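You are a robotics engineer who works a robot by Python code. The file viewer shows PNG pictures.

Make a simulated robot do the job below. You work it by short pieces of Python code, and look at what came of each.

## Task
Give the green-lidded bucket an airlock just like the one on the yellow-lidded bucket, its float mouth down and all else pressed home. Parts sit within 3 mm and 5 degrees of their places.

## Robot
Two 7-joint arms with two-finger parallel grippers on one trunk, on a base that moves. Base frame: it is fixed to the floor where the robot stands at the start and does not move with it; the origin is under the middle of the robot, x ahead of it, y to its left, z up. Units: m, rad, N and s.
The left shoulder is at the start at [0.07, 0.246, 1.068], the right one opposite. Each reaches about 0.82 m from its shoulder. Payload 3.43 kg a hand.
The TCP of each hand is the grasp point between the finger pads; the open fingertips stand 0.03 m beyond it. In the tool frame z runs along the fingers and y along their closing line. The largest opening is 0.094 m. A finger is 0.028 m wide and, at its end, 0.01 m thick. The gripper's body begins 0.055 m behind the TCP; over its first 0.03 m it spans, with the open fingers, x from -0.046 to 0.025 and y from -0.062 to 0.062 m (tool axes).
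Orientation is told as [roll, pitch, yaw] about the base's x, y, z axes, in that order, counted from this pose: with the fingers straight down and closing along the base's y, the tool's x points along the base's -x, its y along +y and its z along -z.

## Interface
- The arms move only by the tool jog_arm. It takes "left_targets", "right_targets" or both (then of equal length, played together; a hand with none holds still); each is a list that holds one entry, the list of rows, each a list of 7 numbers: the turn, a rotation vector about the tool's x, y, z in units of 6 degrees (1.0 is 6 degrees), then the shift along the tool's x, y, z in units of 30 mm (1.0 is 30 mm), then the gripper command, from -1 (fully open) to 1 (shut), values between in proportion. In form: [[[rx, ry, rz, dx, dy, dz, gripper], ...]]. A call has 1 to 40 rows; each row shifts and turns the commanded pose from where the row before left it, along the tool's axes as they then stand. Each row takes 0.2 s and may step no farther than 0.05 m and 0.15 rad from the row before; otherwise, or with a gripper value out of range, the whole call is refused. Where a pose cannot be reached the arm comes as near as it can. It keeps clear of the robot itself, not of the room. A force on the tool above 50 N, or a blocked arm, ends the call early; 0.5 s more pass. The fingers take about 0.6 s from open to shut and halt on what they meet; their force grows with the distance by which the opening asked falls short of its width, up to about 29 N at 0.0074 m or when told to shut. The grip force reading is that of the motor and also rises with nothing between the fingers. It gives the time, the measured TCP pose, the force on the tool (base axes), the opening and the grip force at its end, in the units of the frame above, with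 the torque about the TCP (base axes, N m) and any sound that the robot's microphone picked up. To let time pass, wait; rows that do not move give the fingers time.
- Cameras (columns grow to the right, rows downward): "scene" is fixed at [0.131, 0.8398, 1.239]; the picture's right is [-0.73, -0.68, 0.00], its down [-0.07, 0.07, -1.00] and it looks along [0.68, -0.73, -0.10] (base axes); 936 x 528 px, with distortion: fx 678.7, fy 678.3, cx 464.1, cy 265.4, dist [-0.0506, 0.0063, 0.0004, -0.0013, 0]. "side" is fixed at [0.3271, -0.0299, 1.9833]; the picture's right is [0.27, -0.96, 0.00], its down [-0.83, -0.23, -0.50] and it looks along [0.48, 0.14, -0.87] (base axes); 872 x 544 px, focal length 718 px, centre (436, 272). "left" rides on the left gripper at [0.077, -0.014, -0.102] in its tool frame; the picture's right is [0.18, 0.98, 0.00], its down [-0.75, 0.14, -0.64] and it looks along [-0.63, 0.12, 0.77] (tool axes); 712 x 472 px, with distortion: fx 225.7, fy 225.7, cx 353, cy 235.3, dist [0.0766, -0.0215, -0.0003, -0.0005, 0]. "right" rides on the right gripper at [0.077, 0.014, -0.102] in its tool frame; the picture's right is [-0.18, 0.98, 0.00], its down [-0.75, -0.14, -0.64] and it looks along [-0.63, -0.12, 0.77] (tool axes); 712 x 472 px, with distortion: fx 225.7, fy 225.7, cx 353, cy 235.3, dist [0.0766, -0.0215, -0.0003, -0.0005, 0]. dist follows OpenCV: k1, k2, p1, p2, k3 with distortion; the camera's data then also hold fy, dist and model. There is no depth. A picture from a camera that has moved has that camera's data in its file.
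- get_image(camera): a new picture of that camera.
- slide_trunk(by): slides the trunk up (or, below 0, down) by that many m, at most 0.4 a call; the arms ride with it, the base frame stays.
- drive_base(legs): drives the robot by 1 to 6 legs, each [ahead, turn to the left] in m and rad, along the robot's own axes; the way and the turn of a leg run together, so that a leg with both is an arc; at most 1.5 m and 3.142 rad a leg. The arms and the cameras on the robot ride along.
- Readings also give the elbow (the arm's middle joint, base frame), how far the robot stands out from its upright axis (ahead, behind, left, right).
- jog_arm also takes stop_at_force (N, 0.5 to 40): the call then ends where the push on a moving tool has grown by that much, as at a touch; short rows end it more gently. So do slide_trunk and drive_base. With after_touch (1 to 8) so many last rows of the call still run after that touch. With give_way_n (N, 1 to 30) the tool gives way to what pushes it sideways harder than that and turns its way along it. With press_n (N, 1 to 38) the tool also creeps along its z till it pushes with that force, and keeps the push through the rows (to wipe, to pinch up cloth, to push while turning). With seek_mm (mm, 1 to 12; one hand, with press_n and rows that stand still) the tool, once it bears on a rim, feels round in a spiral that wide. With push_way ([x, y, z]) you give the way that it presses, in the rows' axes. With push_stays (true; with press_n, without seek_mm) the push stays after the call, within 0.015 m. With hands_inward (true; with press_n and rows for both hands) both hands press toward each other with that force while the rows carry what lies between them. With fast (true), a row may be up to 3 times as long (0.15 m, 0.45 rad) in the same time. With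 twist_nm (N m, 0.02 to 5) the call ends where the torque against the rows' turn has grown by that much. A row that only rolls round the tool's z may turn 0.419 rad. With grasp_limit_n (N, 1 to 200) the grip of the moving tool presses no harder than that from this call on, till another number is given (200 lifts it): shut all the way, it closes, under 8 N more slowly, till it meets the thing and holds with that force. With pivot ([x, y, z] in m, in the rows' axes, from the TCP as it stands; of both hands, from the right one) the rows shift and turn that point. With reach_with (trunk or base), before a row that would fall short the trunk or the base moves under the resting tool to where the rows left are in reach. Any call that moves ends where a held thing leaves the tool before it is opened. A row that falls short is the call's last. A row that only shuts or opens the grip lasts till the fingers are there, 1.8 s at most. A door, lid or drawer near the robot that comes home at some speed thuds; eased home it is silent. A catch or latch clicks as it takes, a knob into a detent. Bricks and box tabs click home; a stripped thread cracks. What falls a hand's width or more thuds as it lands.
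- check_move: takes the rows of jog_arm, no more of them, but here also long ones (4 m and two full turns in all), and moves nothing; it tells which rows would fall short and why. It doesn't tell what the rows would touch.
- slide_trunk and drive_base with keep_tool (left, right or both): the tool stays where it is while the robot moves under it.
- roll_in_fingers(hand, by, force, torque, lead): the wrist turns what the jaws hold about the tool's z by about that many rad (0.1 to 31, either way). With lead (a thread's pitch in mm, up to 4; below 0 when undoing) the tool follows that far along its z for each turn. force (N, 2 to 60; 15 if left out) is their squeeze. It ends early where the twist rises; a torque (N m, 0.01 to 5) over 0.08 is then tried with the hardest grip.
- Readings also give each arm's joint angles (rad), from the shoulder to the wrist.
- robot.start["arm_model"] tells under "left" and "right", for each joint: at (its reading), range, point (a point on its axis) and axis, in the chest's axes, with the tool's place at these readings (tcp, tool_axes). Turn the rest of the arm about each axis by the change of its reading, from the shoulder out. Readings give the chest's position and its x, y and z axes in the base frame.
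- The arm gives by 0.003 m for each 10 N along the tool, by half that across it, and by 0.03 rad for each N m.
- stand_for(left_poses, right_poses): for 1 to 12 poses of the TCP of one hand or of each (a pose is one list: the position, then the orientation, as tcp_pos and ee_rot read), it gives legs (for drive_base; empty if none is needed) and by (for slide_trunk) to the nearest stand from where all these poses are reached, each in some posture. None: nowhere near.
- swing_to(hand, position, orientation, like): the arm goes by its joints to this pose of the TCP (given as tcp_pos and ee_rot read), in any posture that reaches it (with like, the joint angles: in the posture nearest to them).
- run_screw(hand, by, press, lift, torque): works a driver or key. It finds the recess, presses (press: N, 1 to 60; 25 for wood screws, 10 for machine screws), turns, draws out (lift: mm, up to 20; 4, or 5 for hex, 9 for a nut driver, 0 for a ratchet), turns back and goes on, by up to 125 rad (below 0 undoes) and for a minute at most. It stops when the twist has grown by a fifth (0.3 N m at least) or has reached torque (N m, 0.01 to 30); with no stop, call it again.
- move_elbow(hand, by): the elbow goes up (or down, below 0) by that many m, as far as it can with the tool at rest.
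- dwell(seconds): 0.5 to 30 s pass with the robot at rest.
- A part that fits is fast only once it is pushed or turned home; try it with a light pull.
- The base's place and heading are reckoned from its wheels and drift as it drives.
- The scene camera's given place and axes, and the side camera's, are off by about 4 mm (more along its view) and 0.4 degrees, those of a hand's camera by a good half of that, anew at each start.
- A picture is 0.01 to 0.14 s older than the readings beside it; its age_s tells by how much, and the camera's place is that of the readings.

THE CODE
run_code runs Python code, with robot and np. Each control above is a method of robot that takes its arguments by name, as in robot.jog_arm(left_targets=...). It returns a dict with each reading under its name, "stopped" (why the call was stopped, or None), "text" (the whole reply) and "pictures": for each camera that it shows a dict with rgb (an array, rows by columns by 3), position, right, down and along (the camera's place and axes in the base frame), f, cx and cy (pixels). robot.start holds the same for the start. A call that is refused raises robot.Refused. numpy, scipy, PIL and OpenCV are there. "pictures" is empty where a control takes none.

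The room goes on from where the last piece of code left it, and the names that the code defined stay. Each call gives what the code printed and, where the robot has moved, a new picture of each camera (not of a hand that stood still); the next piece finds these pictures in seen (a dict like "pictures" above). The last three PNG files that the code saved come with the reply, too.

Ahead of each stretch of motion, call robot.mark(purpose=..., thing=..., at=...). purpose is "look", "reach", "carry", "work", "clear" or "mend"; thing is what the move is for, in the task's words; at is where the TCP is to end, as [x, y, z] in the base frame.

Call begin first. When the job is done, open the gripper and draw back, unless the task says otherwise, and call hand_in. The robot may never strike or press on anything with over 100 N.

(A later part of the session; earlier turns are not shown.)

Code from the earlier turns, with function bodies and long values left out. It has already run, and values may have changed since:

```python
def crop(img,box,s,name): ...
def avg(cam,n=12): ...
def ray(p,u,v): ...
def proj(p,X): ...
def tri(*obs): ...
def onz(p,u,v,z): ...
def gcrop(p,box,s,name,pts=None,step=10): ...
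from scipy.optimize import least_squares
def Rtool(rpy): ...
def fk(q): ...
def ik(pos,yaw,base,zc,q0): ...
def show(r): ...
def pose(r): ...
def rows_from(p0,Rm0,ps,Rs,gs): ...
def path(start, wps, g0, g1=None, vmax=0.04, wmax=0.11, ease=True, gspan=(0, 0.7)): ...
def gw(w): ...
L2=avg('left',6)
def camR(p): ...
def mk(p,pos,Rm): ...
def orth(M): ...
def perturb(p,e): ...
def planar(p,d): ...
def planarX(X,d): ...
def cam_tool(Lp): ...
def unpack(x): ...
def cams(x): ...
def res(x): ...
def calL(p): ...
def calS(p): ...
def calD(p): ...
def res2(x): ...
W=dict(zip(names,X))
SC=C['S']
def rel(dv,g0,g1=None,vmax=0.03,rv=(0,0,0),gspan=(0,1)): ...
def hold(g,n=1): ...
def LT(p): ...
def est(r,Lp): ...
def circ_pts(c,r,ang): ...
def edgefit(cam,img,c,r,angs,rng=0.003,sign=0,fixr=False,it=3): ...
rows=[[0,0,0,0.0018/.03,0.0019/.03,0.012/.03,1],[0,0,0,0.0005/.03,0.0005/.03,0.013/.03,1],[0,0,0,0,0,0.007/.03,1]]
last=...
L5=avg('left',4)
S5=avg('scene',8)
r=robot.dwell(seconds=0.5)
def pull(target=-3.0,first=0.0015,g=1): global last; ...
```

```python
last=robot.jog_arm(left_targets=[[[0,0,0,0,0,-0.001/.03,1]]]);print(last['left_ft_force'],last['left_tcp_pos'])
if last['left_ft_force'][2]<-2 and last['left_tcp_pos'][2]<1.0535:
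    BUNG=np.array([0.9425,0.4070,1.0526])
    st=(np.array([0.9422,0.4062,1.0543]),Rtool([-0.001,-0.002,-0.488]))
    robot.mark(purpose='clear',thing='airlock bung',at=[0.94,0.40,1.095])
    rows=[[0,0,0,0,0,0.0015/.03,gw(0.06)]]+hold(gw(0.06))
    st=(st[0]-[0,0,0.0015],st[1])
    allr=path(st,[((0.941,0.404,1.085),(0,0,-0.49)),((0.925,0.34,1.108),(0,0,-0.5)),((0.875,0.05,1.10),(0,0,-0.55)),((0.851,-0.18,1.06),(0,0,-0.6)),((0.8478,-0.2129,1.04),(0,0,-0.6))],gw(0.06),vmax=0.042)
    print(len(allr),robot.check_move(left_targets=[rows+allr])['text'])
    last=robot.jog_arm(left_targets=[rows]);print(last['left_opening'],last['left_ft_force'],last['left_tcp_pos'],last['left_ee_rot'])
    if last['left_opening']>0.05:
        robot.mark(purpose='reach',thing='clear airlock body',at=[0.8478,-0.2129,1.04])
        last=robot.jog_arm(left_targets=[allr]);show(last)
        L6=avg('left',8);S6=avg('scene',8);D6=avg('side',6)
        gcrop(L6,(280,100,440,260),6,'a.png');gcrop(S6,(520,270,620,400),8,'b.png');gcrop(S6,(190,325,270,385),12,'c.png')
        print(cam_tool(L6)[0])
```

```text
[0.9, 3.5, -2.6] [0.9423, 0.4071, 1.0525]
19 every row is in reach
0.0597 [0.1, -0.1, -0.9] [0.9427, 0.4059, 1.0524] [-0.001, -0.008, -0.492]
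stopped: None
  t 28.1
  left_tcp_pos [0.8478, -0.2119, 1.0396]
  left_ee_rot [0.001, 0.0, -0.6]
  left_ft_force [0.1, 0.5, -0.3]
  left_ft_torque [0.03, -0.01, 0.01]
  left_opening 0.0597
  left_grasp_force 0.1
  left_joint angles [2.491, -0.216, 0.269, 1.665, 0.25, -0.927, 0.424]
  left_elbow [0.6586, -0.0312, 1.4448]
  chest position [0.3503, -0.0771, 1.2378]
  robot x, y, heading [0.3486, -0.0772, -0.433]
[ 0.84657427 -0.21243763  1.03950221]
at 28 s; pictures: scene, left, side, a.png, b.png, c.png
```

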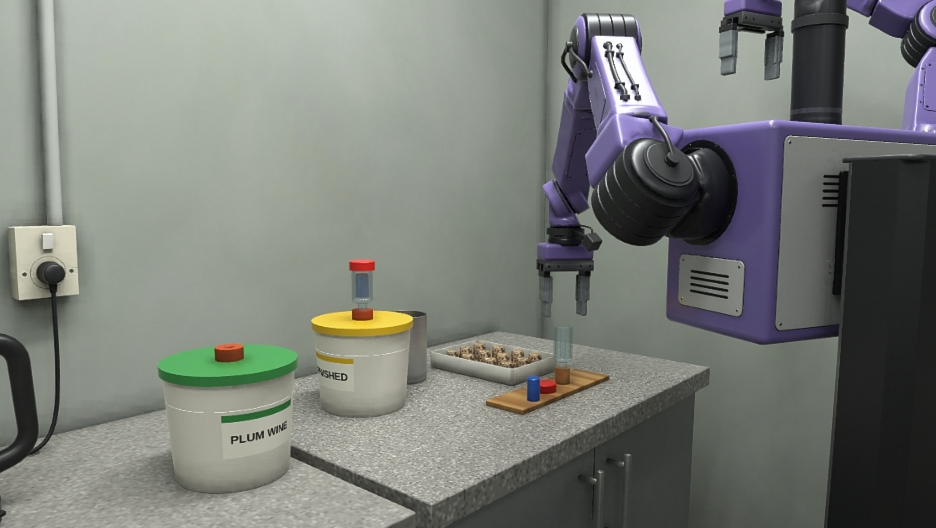

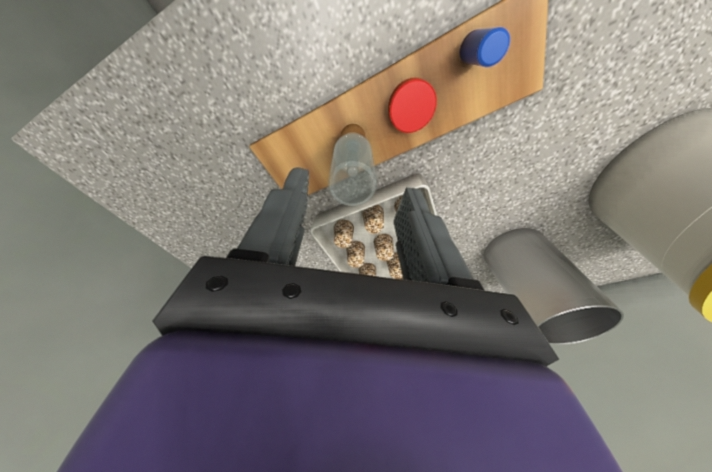

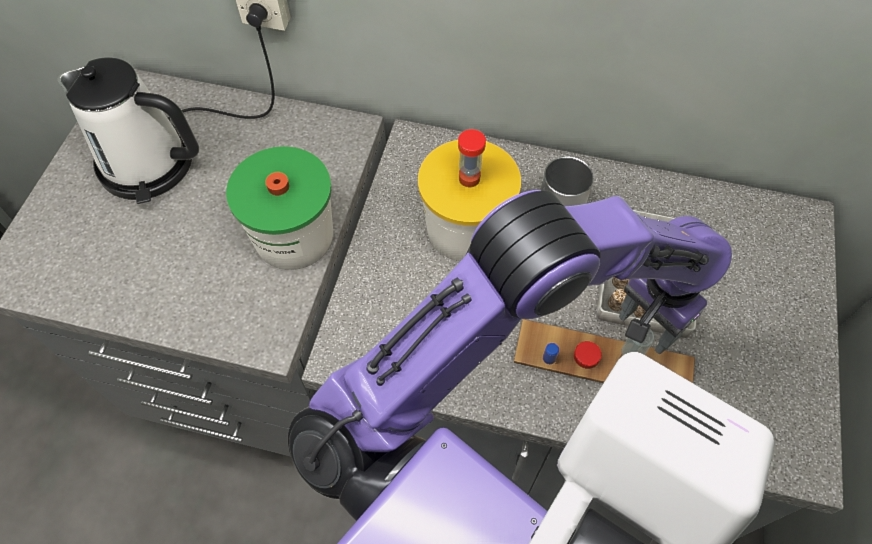

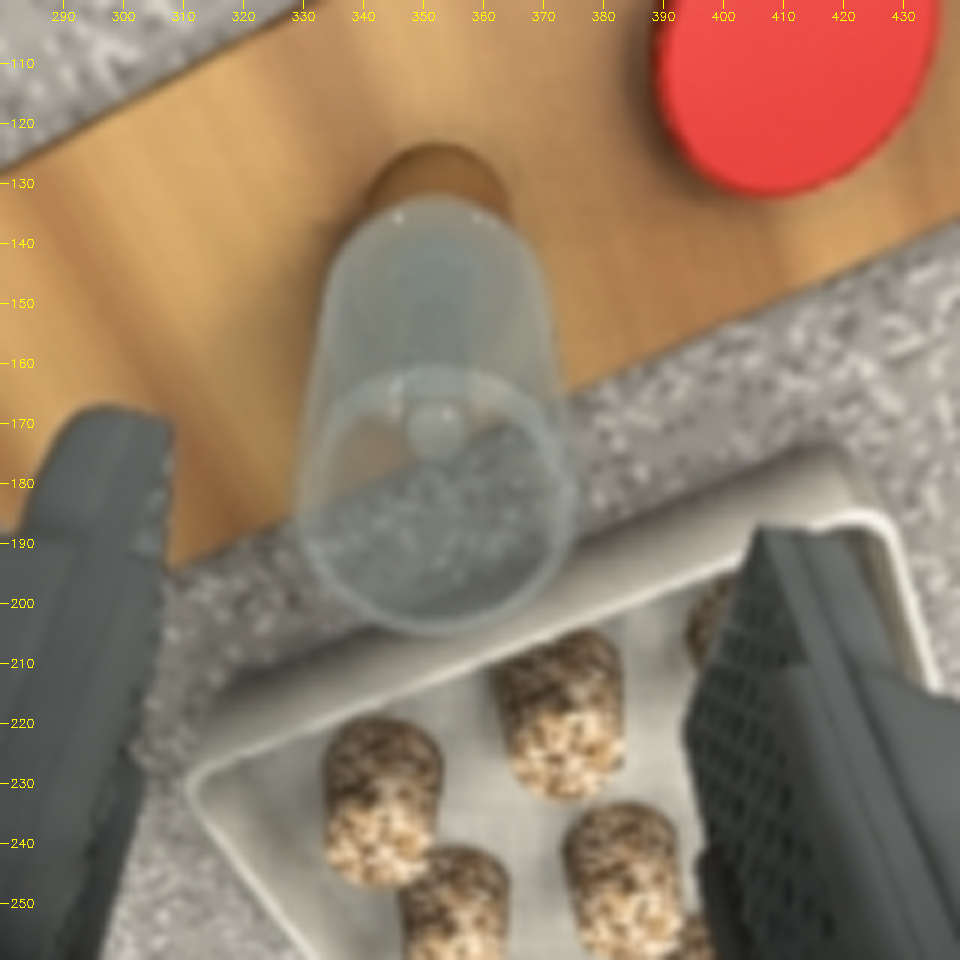

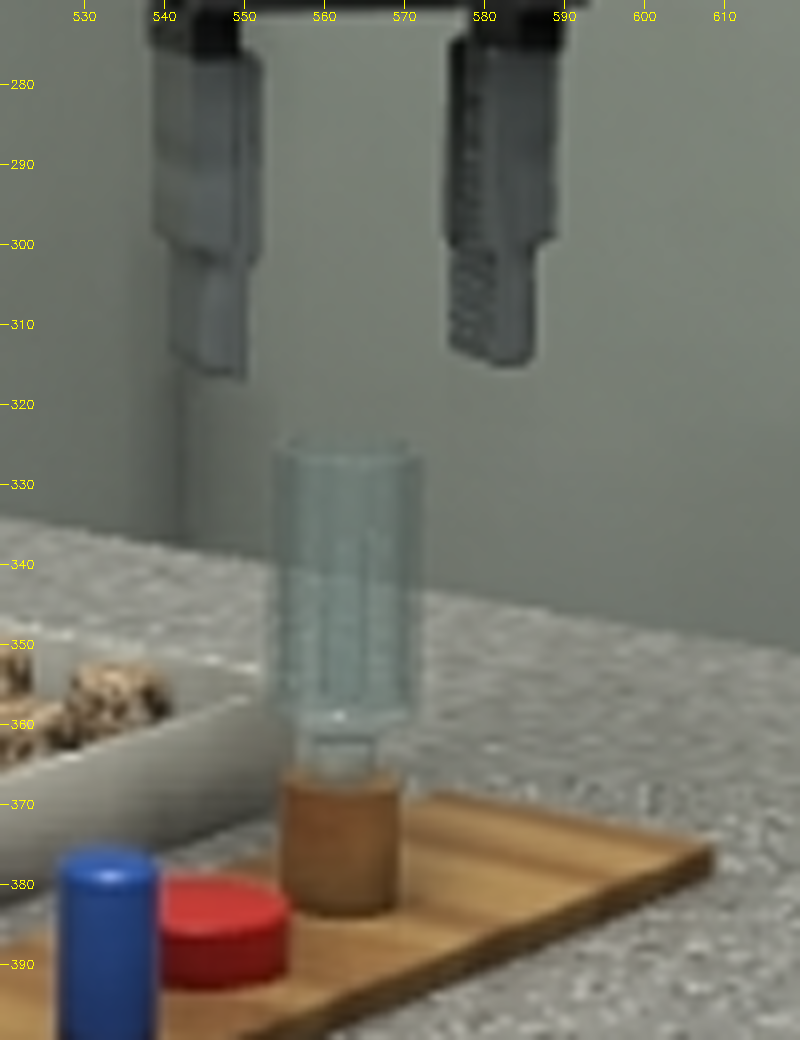

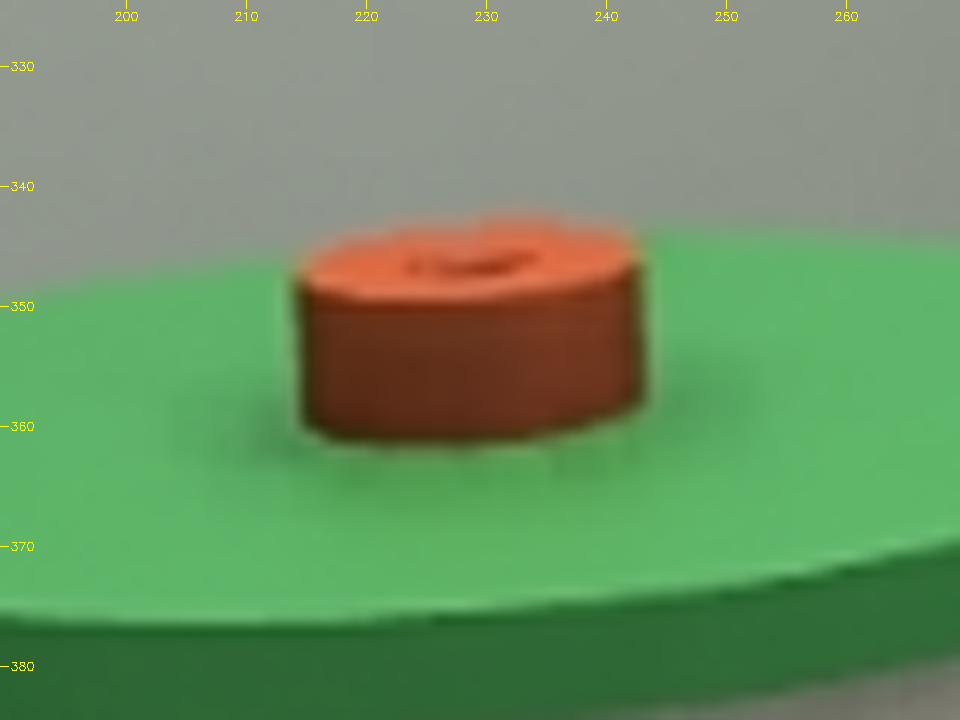

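```python
T=LT(L6);f=L6['f32']
rim=[(328.6,182),(375.8,183),(352,205.4),(352.5,160.4)]
def fitrim(T,pix,z):
    P=np.array([onz(T,u,v,z)[:2] for u,v in pix]);s=least_squares(lambda x:np.linalg.norm(P-x[:2],axis=1)-x[2],[*P.mean(0),0.018]);return s.x.round(4)
print('rim',fitrim(T,rim,0.050))
print('stand base',edgefit(T,f[...,0],(0,0,0.1595),0.0135,np.radians(np.arange(-60,61,6)),rng=0.003,sign=1,fixr=True))
print('cup bottom',edgefit(T,f[...,2]-f[...,0],(0,0,0.112),0.0175,np.radians(np.arange(-70,71,6)),rng=0.003,sign=-1))
Lc=calL(L6)
print('cap',edgefit(Lc,f[...,0]-f[...,1],W['cap'],0.022,np.radians(np.arange(-60,120,6)),rng=0.004,sign=-1))
print('float',onz(Lc,493.5,46.3,0.92))
print(onz(Lc,352.2,183.6,0.9895), onz(calL(L2),405,66,0.9895))
ang=np.radians(np.arange(0,360,10))
gcrop(L6,(300,110,410,220),9,'a.png',np.vstack([proj(T,circ_pts((0,-0.0012,z),rr,ang)) for z,rr in[(0.05,0.018),(0.112,0.018),(0.1595,0.0135)]]))
```

```text
rim [-0.0013 -0.001   0.0176]
stand base (array([-0.00121752, -0.00076984,  0.1595    ]), 0.0135, 6.195074317681161e-05)
cup bottom (array([-0.0015546 , -0.00114922,  0.112     ]), np.float64(0.01817072475707731), 6.211613687846958e-05)
cap (array([ 0.84177293, -0.15018618,  0.89531019]), np.float64(0.021584218108336228), 4.3087616213625946e-05)
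float [ 0.8219451  -0.09106571  0.92      ]
[ 0.84622837 -0.21376731  0.9895    ] [ 0.8483272  -0.21231226  0.9895    ]
at 28 s; pictures: a.png
```

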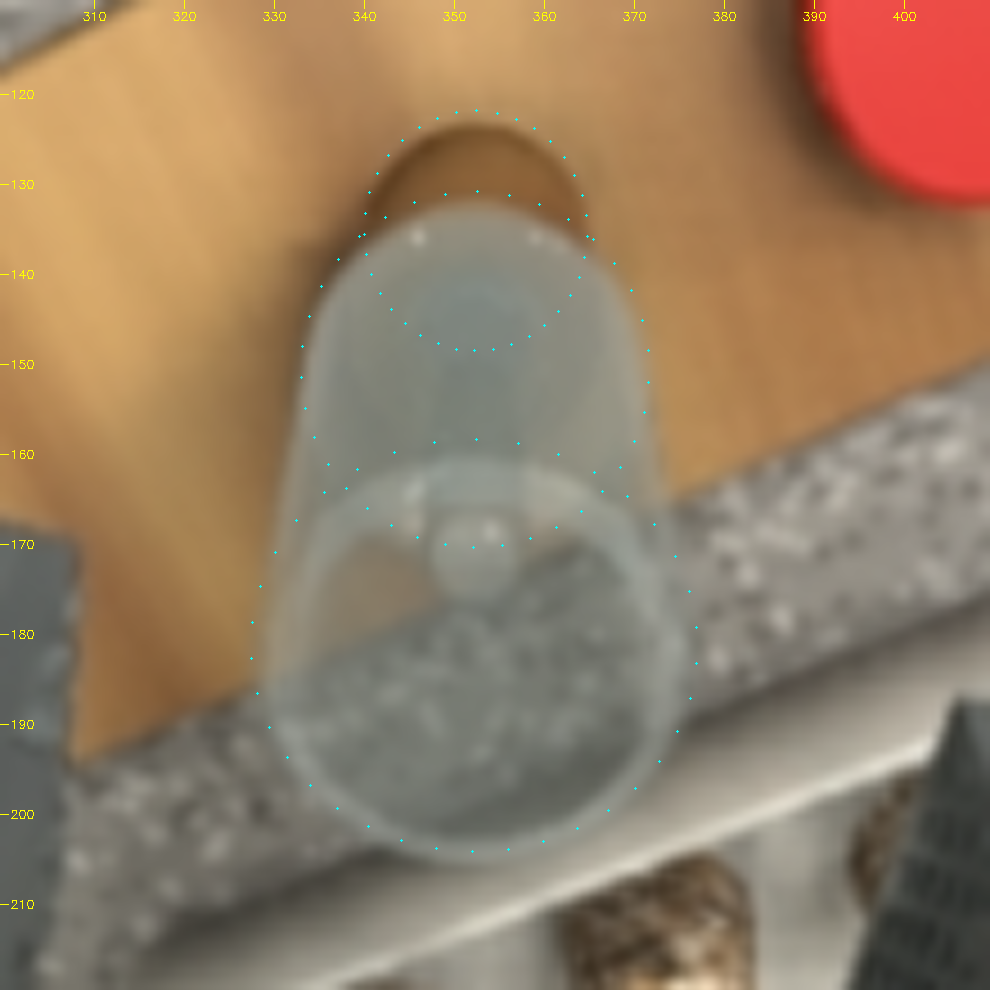

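```python
robot.mark(purpose='reach',thing='clear airlock body',at=[0.847,-0.2135,0.98])
rows=rel([-0.0013,-0.001,0.06],gw(0.06),gw(0.05),vmax=0.025)+hold(gw(0.05))+hold(1,2)
last=robot.jog_arm(left_targets=[rows]);show(last)
if 0.03<last['left_opening']<0.038 and np.linalg.norm(last['left_ft_force'])<4:
    robot.mark(purpose='carry',thing='clear airlock body, out of its stand',at=[0.847,-0.2135,1.025])
    last=robot.jog_arm(left_targets=[[[0,0,0,0,0,-a/.03,1] for a in (0.005,0.009,0.013,0.018)]]);show(last)
L7=avg('left',8);S7=avg('scene',8)
gcrop(L7,(280,100,440,270),6,'a.png');gcrop(S7,(530,280,610,395),9,'b.png')
```

```text
stopped: None
  t 30.2
  left_tcp_pos [0.8467, -0.2139, 0.9792]
  left_ee_rot [0.001, 0.0, -0.6]
  left_ft_force [-0.4, -0.1, 1.1]
  left_ft_torque [0.03, 0.02, -0.04]
  left_opening 0.035
  left_grasp_force 28.8
  left_joint angles [2.344, -0.239, 0.253, 1.635, 0.176, -0.794, 0.415]
  left_elbow [0.6831, -0.0458, 1.4133]
  chest position [0.3495, -0.0763, 1.2361]
  robot x, y, heading [0.3486, -0.0772, -0.433]
stopped: None
  t 31.5
  left_tcp_pos [0.8466, -0.2145, 1.0272]
  left_ee_rot [0.001, 0.0, -0.6]
  left_ft_force [1.0, -0.1, 0.1]
  left_ft_torque [0.01, 0.0, 0.0]
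  left_opening 0.035
  left_grasp_force 28.7
  left_joint angles [2.45, -0.209, 0.279, 1.649, 0.208, -0.902, 0.445]
  left_elbow [0.6734, -0.0328, 1.4352]
  chest position [0.3492, -0.0761, 1.2361]
  robot x, y, heading [0.3486, -0.0772, -0.433]
at 31 s; pictures: scene, left, side, a.png, b.png
```

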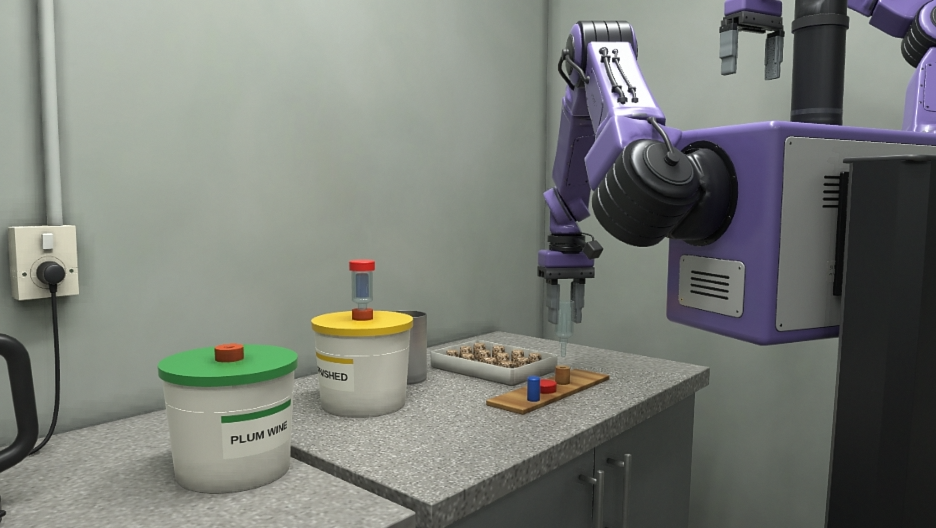

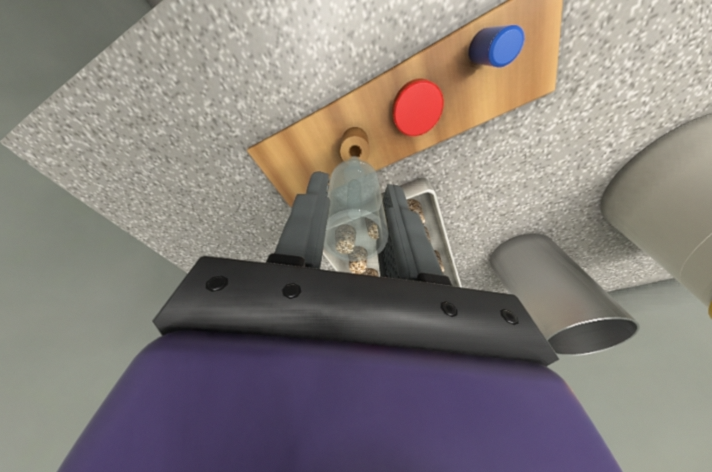

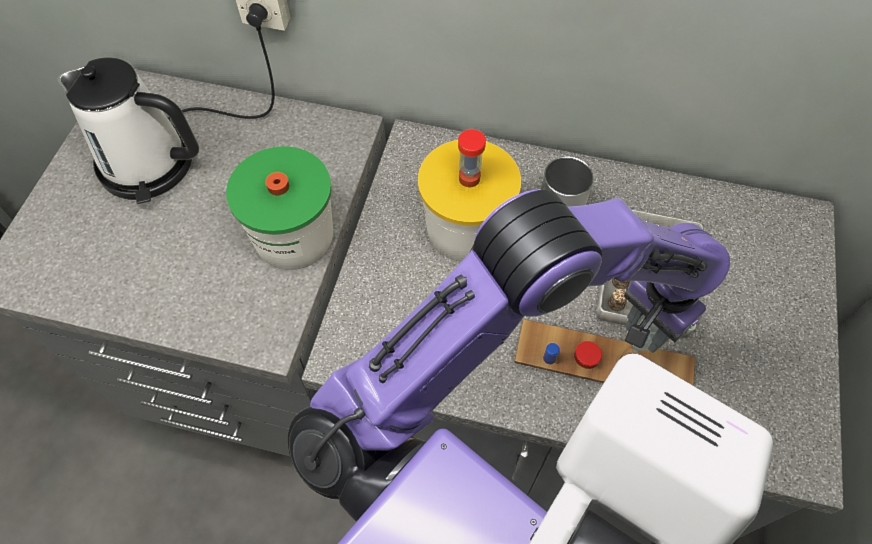

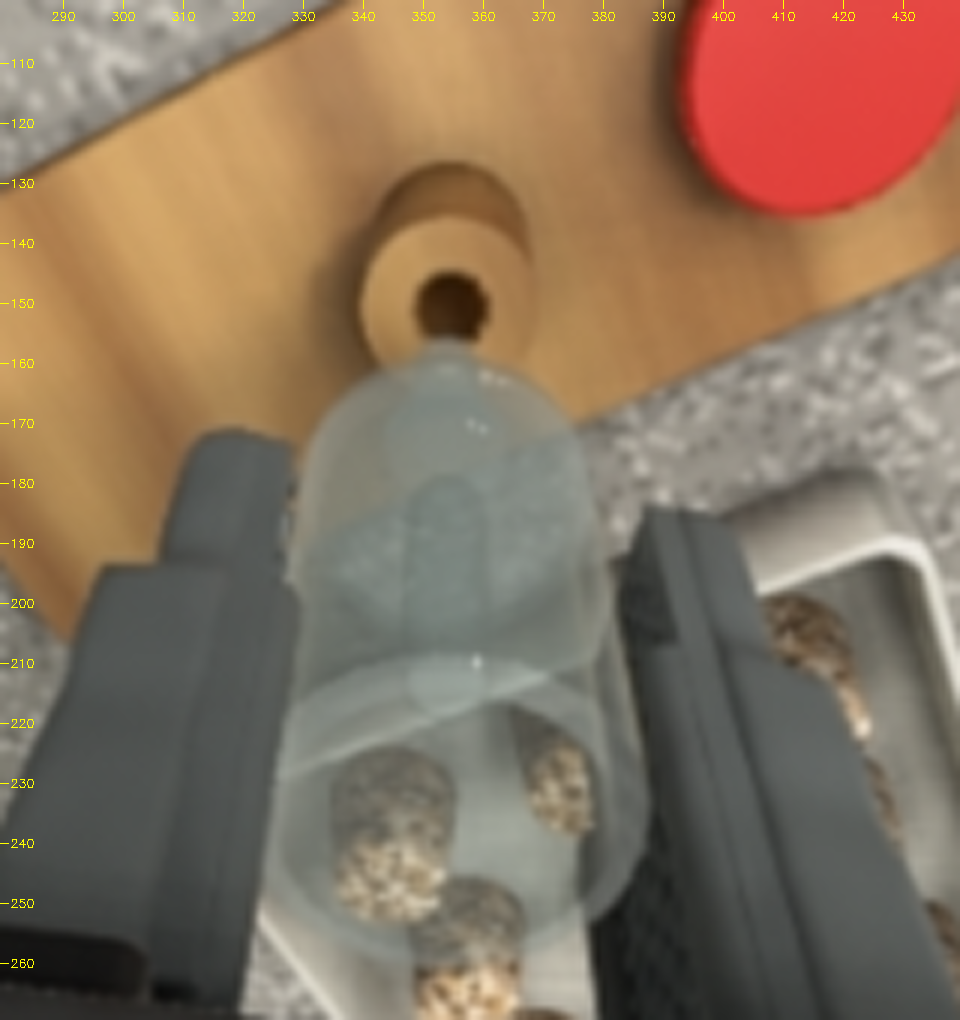

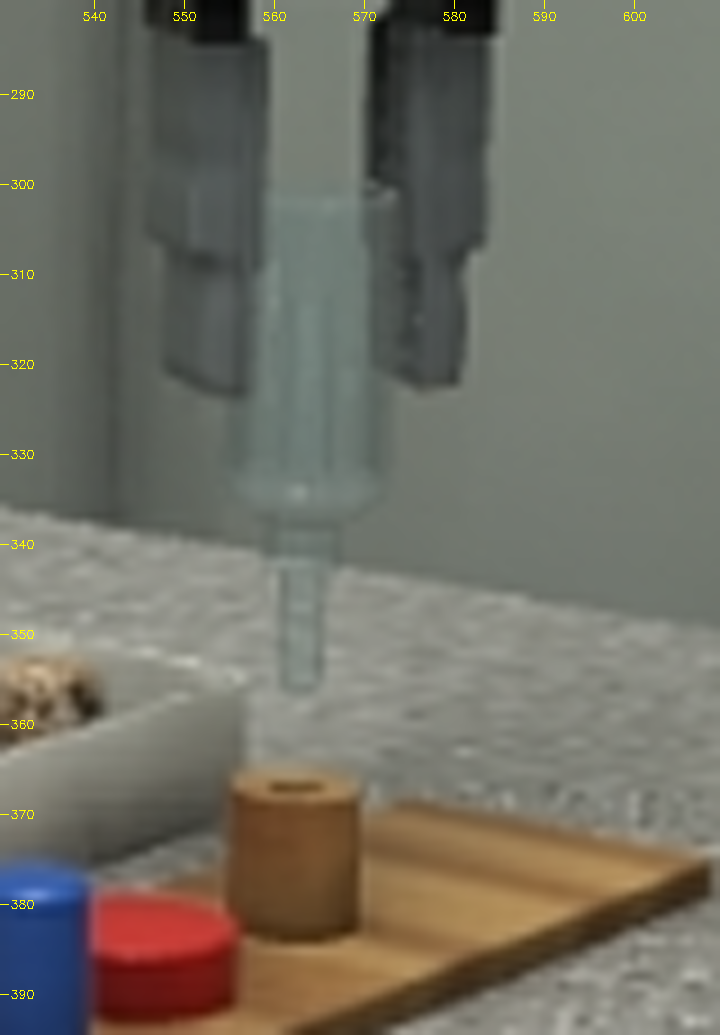

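```python
Y2=0.95
rows=path(est(last,L7),[((0.853,-0.17,1.085),(0,0,-0.5)),((0.885,0.10,1.155),(0,0,0.2)),((0.925,0.33,1.168),(0,0,0.78)),((0.9425,0.4068,1.153),(0,0,Y2))],1,vmax=0.04)
print(len(rows),robot.check_move(left_targets=[rows])['text'])
robot.mark(purpose='carry',thing='clear airlock body to the bung in the green lid',at=[0.9425,0.4068,1.153])
last=robot.jog_arm(left_targets=[rows]);show(last)
L8=avg('left',8);S8=avg('scene',10)
gcrop(L8,(290,100,420,270),6,'a.png');gcrop(S8,(190,240,270,370),8,'b.png')
print(cam_tool(L8)[0])
```

```text
19 every row is in reach
stopped: None
  t 35.7
  left_tcp_pos [0.9448, 0.4058, 1.1502]
  left_ee_rot [-0.001, -0.004, 0.948]
  left_ft_force [0.2, 0.3, 0.2]
  left_ft_torque [0.04, 0.04, 0.01]
  left_opening 0.035
  left_grasp_force 28.9
  left_joint angles [2.592, 0.445, -1.058, 1.337, 0.698, -1.391, 0.571]
  left_elbow [0.7102, 0.188, 1.443]
  chest position [0.3496, -0.0774, 1.2361]
  robot x, y, heading [0.3486, -0.0772, -0.433]
[0.94635356 0.4066973  1.15006675]
at 36 s; pictures: scene, left, side, a.png, b.png
```

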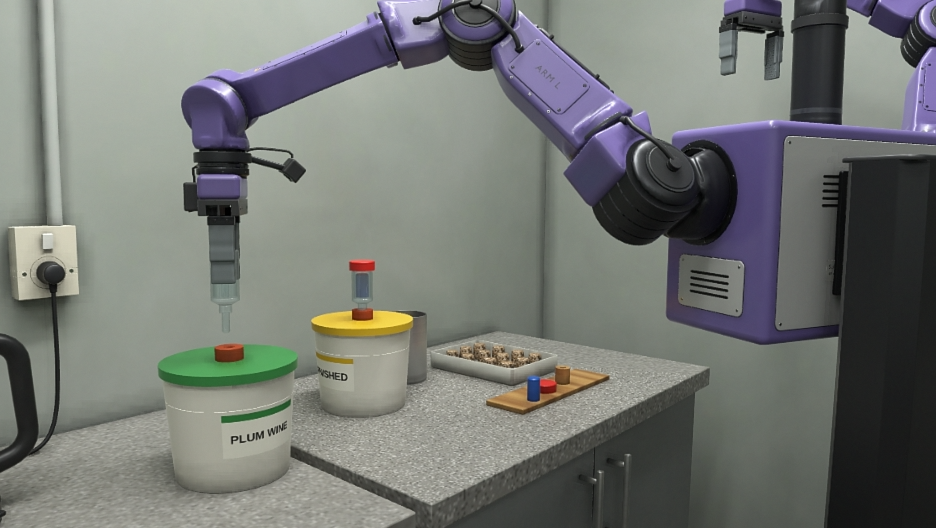

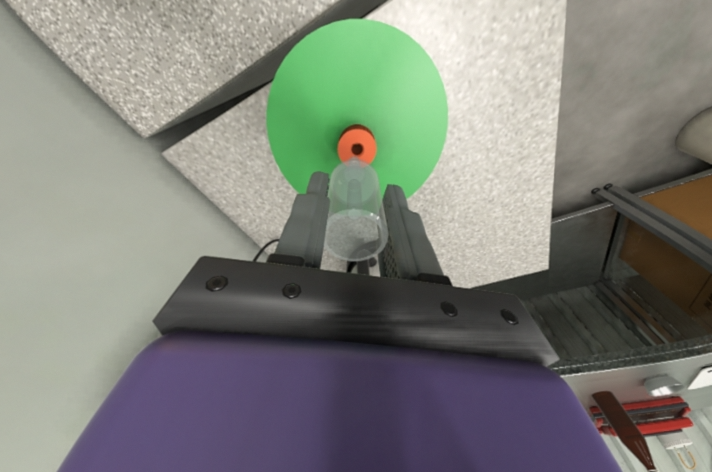

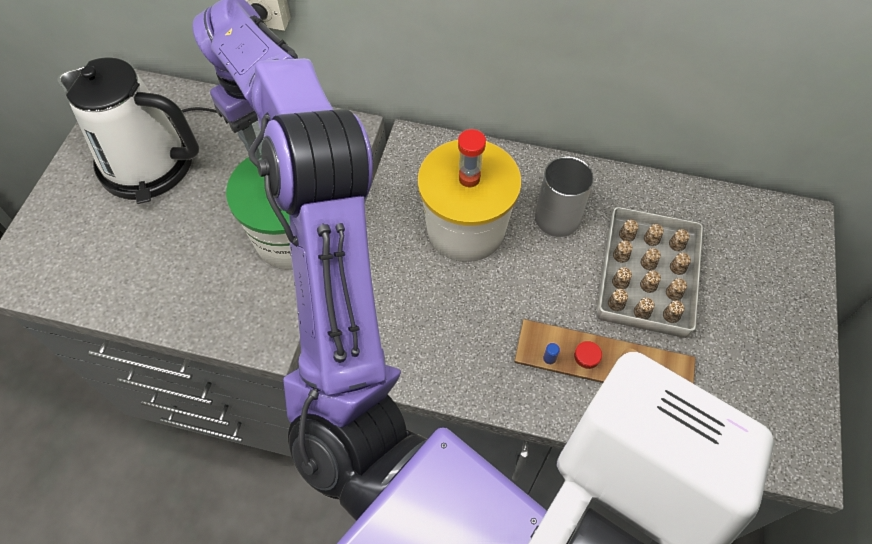

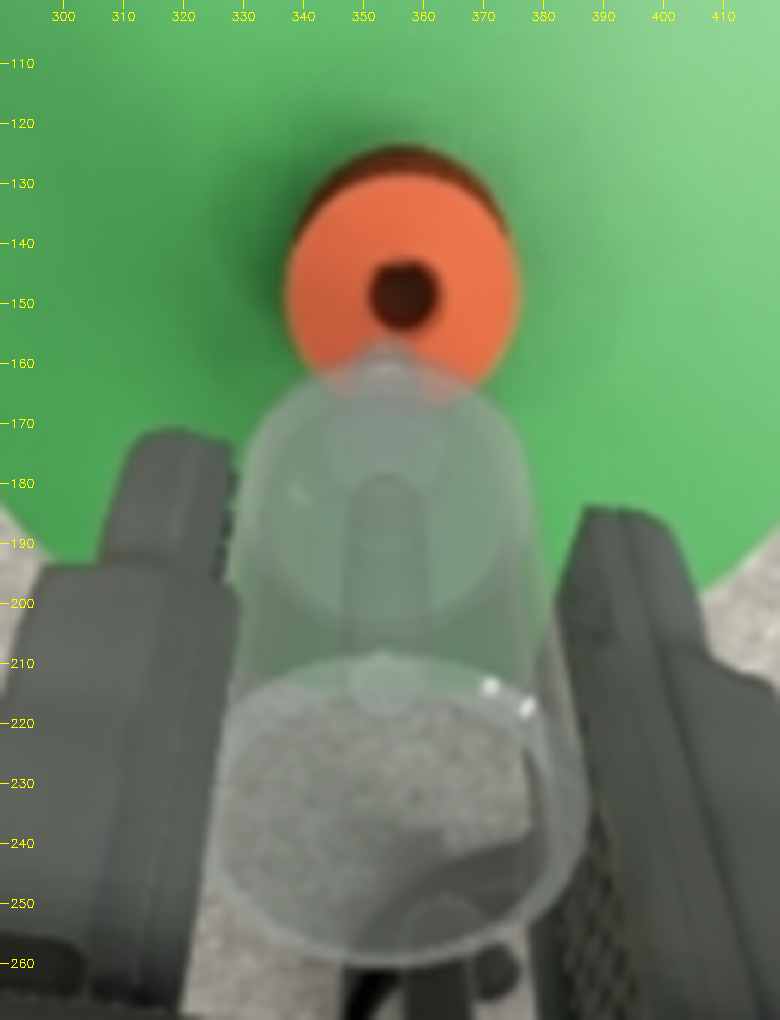

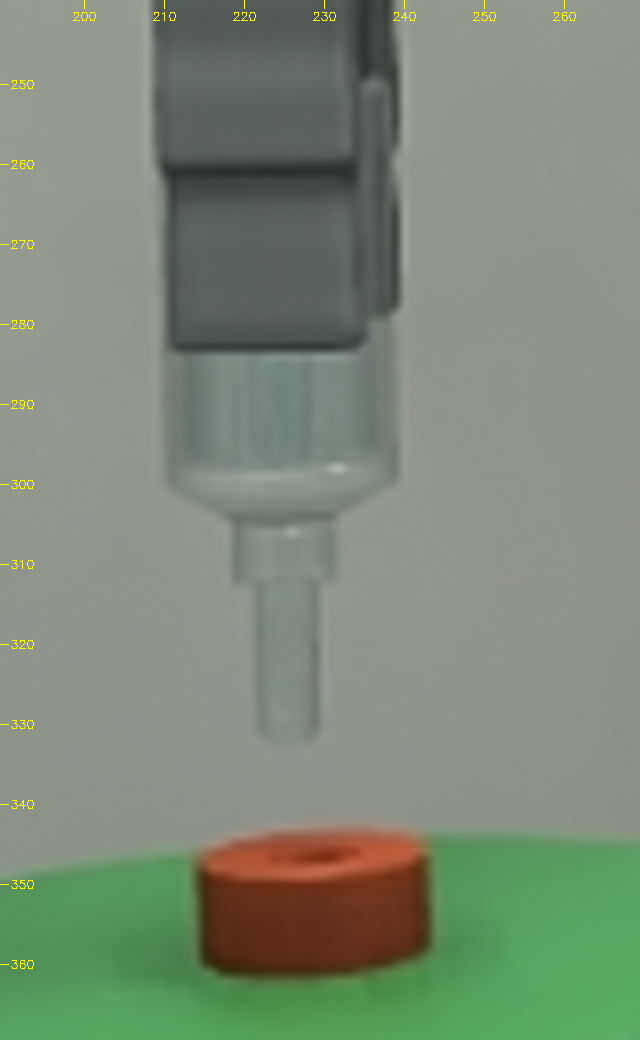

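```python
T=LT(L8);f=L8['f32']
h=edgefit(T,f[...,0],(0.003,0.002,0.1133),0.0057,np.radians(np.arange(0,360,10)),rng=0.002,sign=1);print('hole',h)
print('top',edgefit(T,f[...,0],(0.003,0.002,0.1133),0.018,np.radians(np.arange(-120,121,6)),rng=0.002,sign=-1))
print('tip',onz(T,354.1,156,0.095),'rim',fitrim(T,[(354.5,208.5),(355,260.8),(323.5,237),(387.8,233)],-0.0105))
p,R=est(last,L8)
for dd in ([0,0,0.095],[0,0,0.1133],[0.003,0.002,0.1133],[0,0,0.0294]): print(dd,proj(SC,p+R@np.array(dd)))
print(proj(T,np.array([[0,0,0.095],[0.0047,0,0.095]])))
```

```text
hole (array([0.00298047, 0.00245722, 0.1133    ]), np.float64(0.005301280928960476), 8.274770346454203e-05)
top (array([0.00202444, 0.00247965, 0.1133    ]), np.float64(0.018184562042542932), 5.4506351233923195e-05)
tip [ 0.00276312 -0.00012089  0.095     ] rim [-0.0001  0.0007  0.0174]
[0, 0, 0.095] [[226.19794672 331.98422167]]
[0, 0, 0.1133] [[226.63093192 345.90382855]]
[0.003, 0.002, 0.1133] [[228.83853784 346.17280806]]
[0, 0, 0.0294] [[224.70606754 281.519129  ]]
[[353.64387855 159.14064765]
 [354.65862339 153.80599758]]
at 36 s; pictures: none, as the robot has not moved
```

```python
robot.mark(purpose='carry',thing='stem of the airlock body into the bung',at=[0.9425,0.4068,1.136])
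rows=[[0,0,0,0.0024/.03,0.0021/.03,0.008/.03,1],[0,0,0,0.0008/.03,0.0007/.03,0.0065/.03,1]]
last=robot.jog_arm(left_targets=[rows]);show(last)
L9=avg('left',8);S9=avg('scene',10)
gcrop(L9,(320,120,390,200),10,'a.png');gcrop(S9,(200,295,260,370),12,'b.png')
T=LT(L9);f=L9['f32'];z=0.1133-(1.1502-last['left_tcp_pos'][2])
print('top',edgefit(T,f[...,0],(0.0,0.0,z),0.018,np.radians(np.arange(-90,91,6)),rng=0.002,sign=-1))
```

```text
stopped: None
  t 36.6
  left_tcp_pos [0.9409, 0.4068, 1.1366]
  left_ee_rot [-0.003, -0.002, 0.946]
  left_ft_force [0.1, 0.2, -1.0]
  left_ft_torque [-0.02, 0.0, 0.0]
  left_opening 0.035
  left_grasp_force 29.6
  left_joint angles [2.59, 0.443, -1.056, 1.381, 0.688, -1.337, 0.538]
  left_elbow [0.7104, 0.1929, 1.4422]
  chest position [0.3498, -0.077, 1.2361]
  robot x, y, heading [0.3486, -0.0772, -0.433]
top (array([-0.0017654 , -0.00146215,  0.0997    ]), np.float64(0.018141768692602103), 3.076127596789158e-05)
at 37 s; pictures: scene, left, side, a.png, b.png
```

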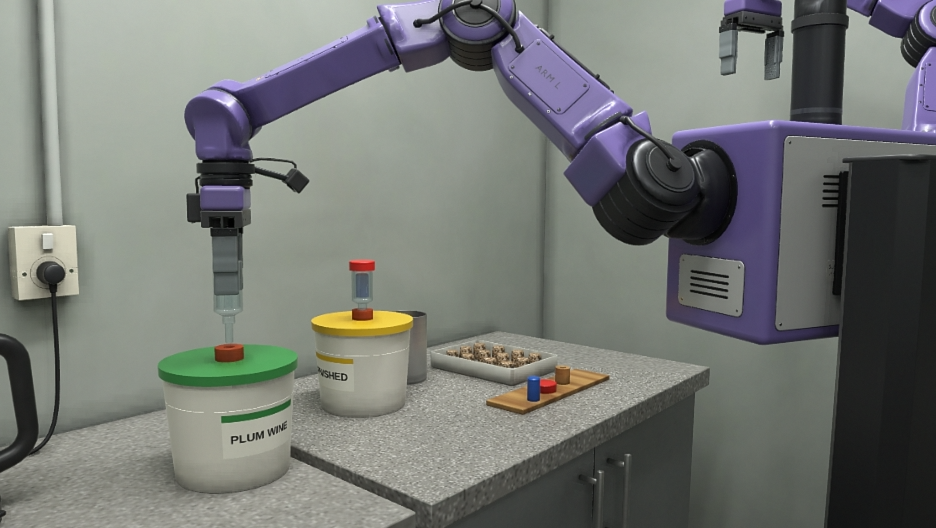

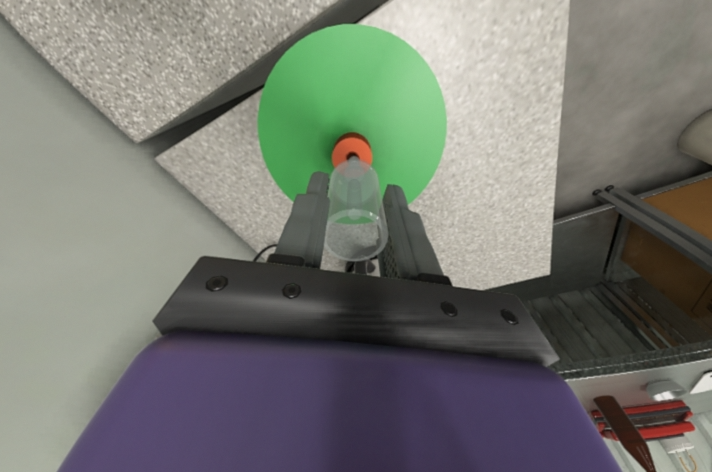

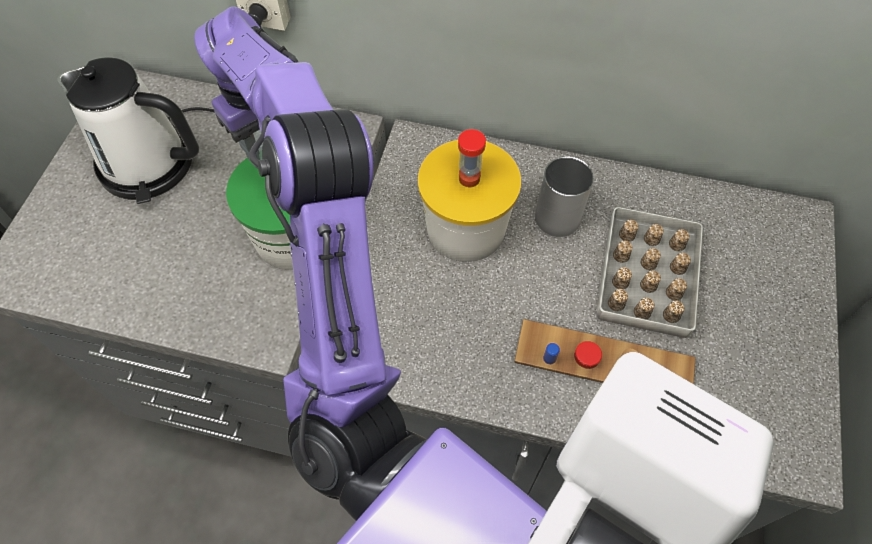

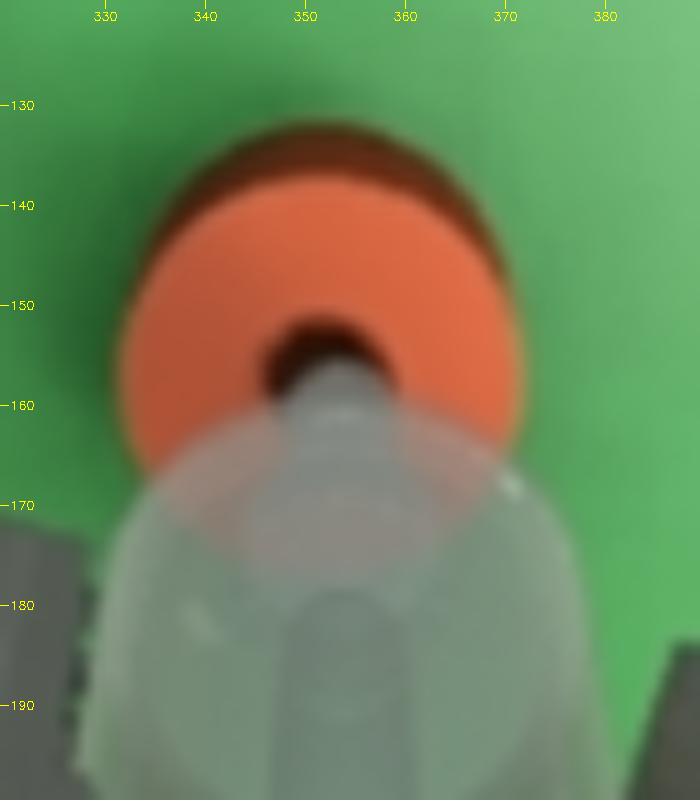

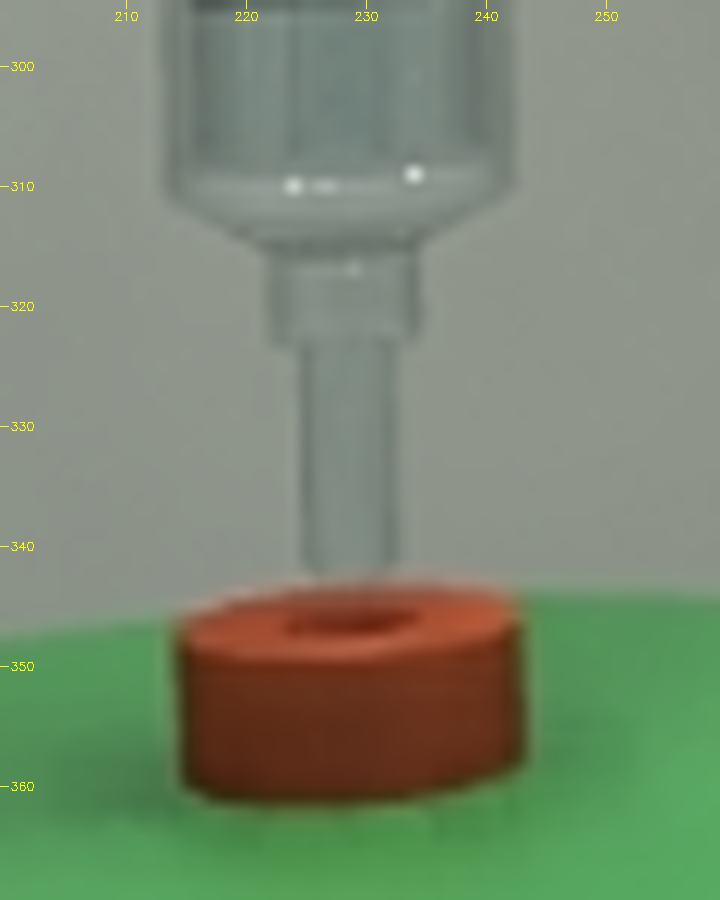

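```python
rows=[[0,0,0,-0.0003/.03,-0.0009/.03,0.002/.03,1]]+[[0,0,0,0,0,0.004/.03,1]]*6
last=robot.jog_arm(left_targets=[rows],stop_at_force=4);show(last);print([l for l in last['text'].split('\n') if 'heard' in l])
S10=avg('scene',8);gcrop(S10,(200,285,260,370),10,'b.png')
```

```text
stopped: None
  t 38.5
  left_tcp_pos [0.9411, 0.4052, 1.1113]
  left_ee_rot [-0.002, -0.005, 0.945]
  left_ft_force [1.9, 1.2, 0.2]
  left_ft_torque [0.05, -0.15, -0.02]
  left_opening 0.035
  left_grasp_force 28.7
  left_joint angles [2.56, 0.466, -1.033, 1.405, 0.677, -1.262, 0.503]
  left_elbow [0.7184, 0.1912, 1.4362]
  chest position [0.35, -0.0771, 1.2361]
  robot x, y, heading [0.3486, -0.0772, -0.433]
[]
at 38 s; pictures: scene, left, side, b.png
```

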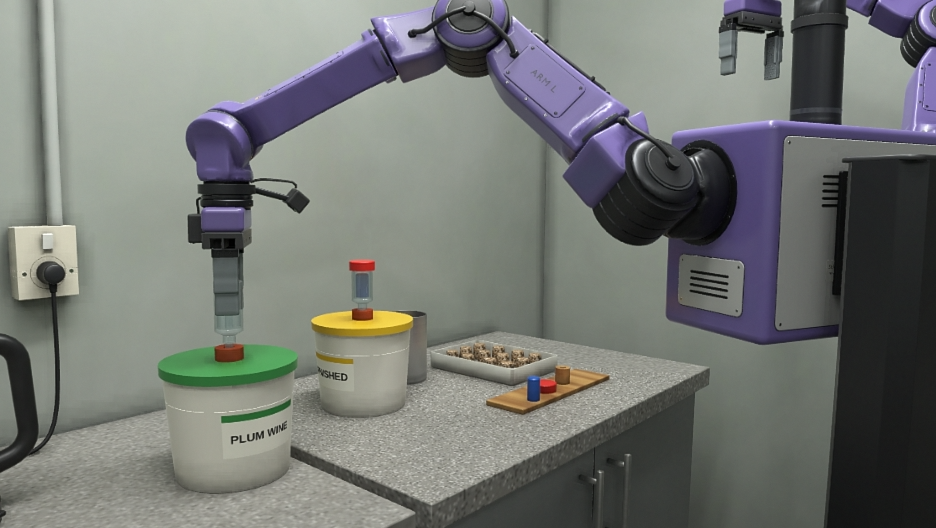

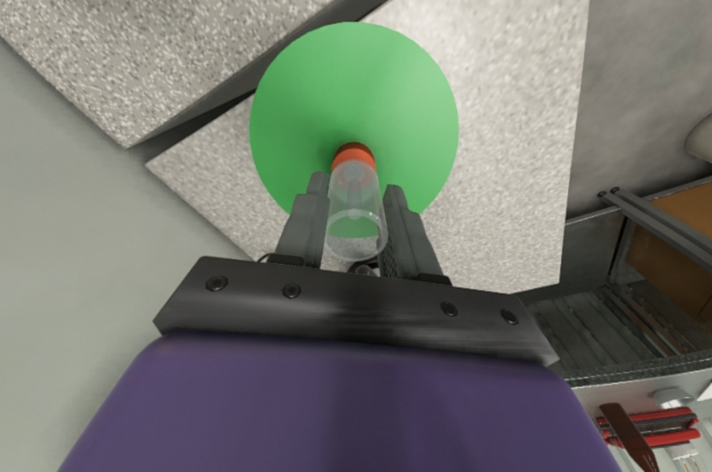

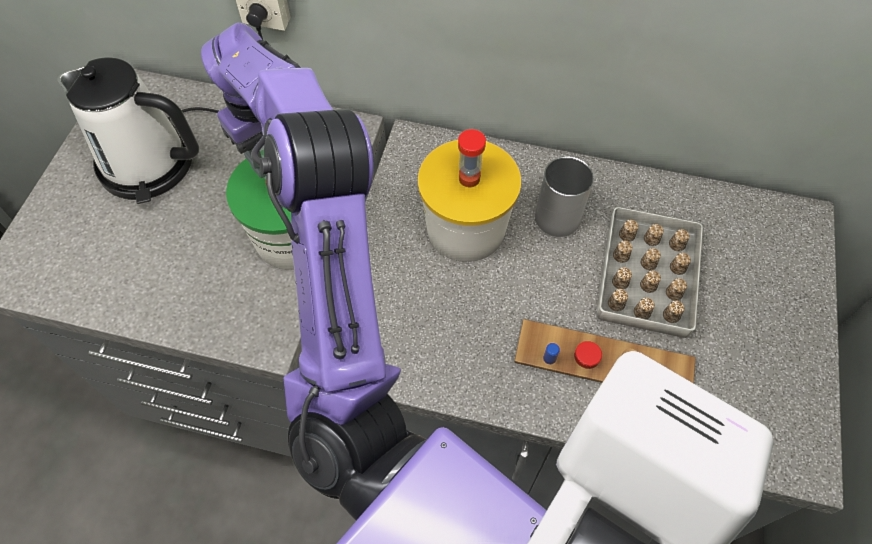

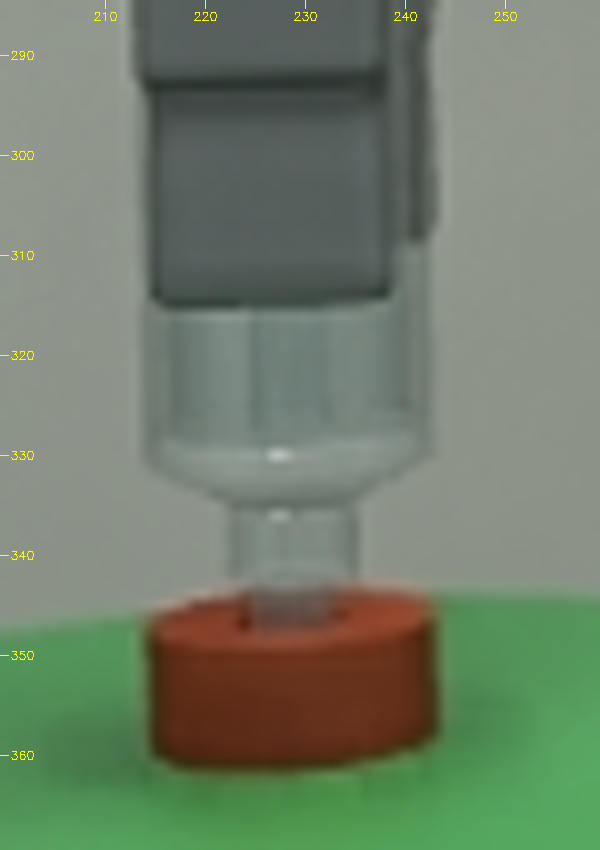

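```python
robot.mark(purpose='work',thing='press the airlock body home in the bung',at=[0.942,0.406,1.106])
rows=[[0,0,0,-0.0004/.03,0,0,1]]*2+hold(1,7)
last=robot.jog_arm(left_targets=[rows],press_n=25);show(last);print([l for l in last['text'].split('\n') if 'heard' in l])
S11=avg('scene',8);gcrop(S11,(200,285,260,370),10,'b.png')
L11=avg('left',6);gcrop(L11,(290,120,420,270),6,'a.png')
```

```text
stopped: None
  t 40.5
  left_tcp_pos [0.9426, 0.4056, 1.1049]
  left_ee_rot [-0.001, -0.008, 0.943]
  left_ft_force [3.4, 3.5, 26.0]
  left_ft_torque [-0.15, 0.19, 0.03]
  left_opening 0.035
  left_grasp_force 28.8
  left_joint angles [2.541, 0.485, -1.023, 1.388, 0.674, -1.253, 0.501]
  left_elbow [0.7193, 0.1917, 1.4297]
  chest position [0.3473, -0.0779, 1.2382]
  robot x, y, heading [0.3486, -0.0772, -0.433]
['heard: snap']
at 40 s; pictures: scene, right, left, side, b.png, a.png
```

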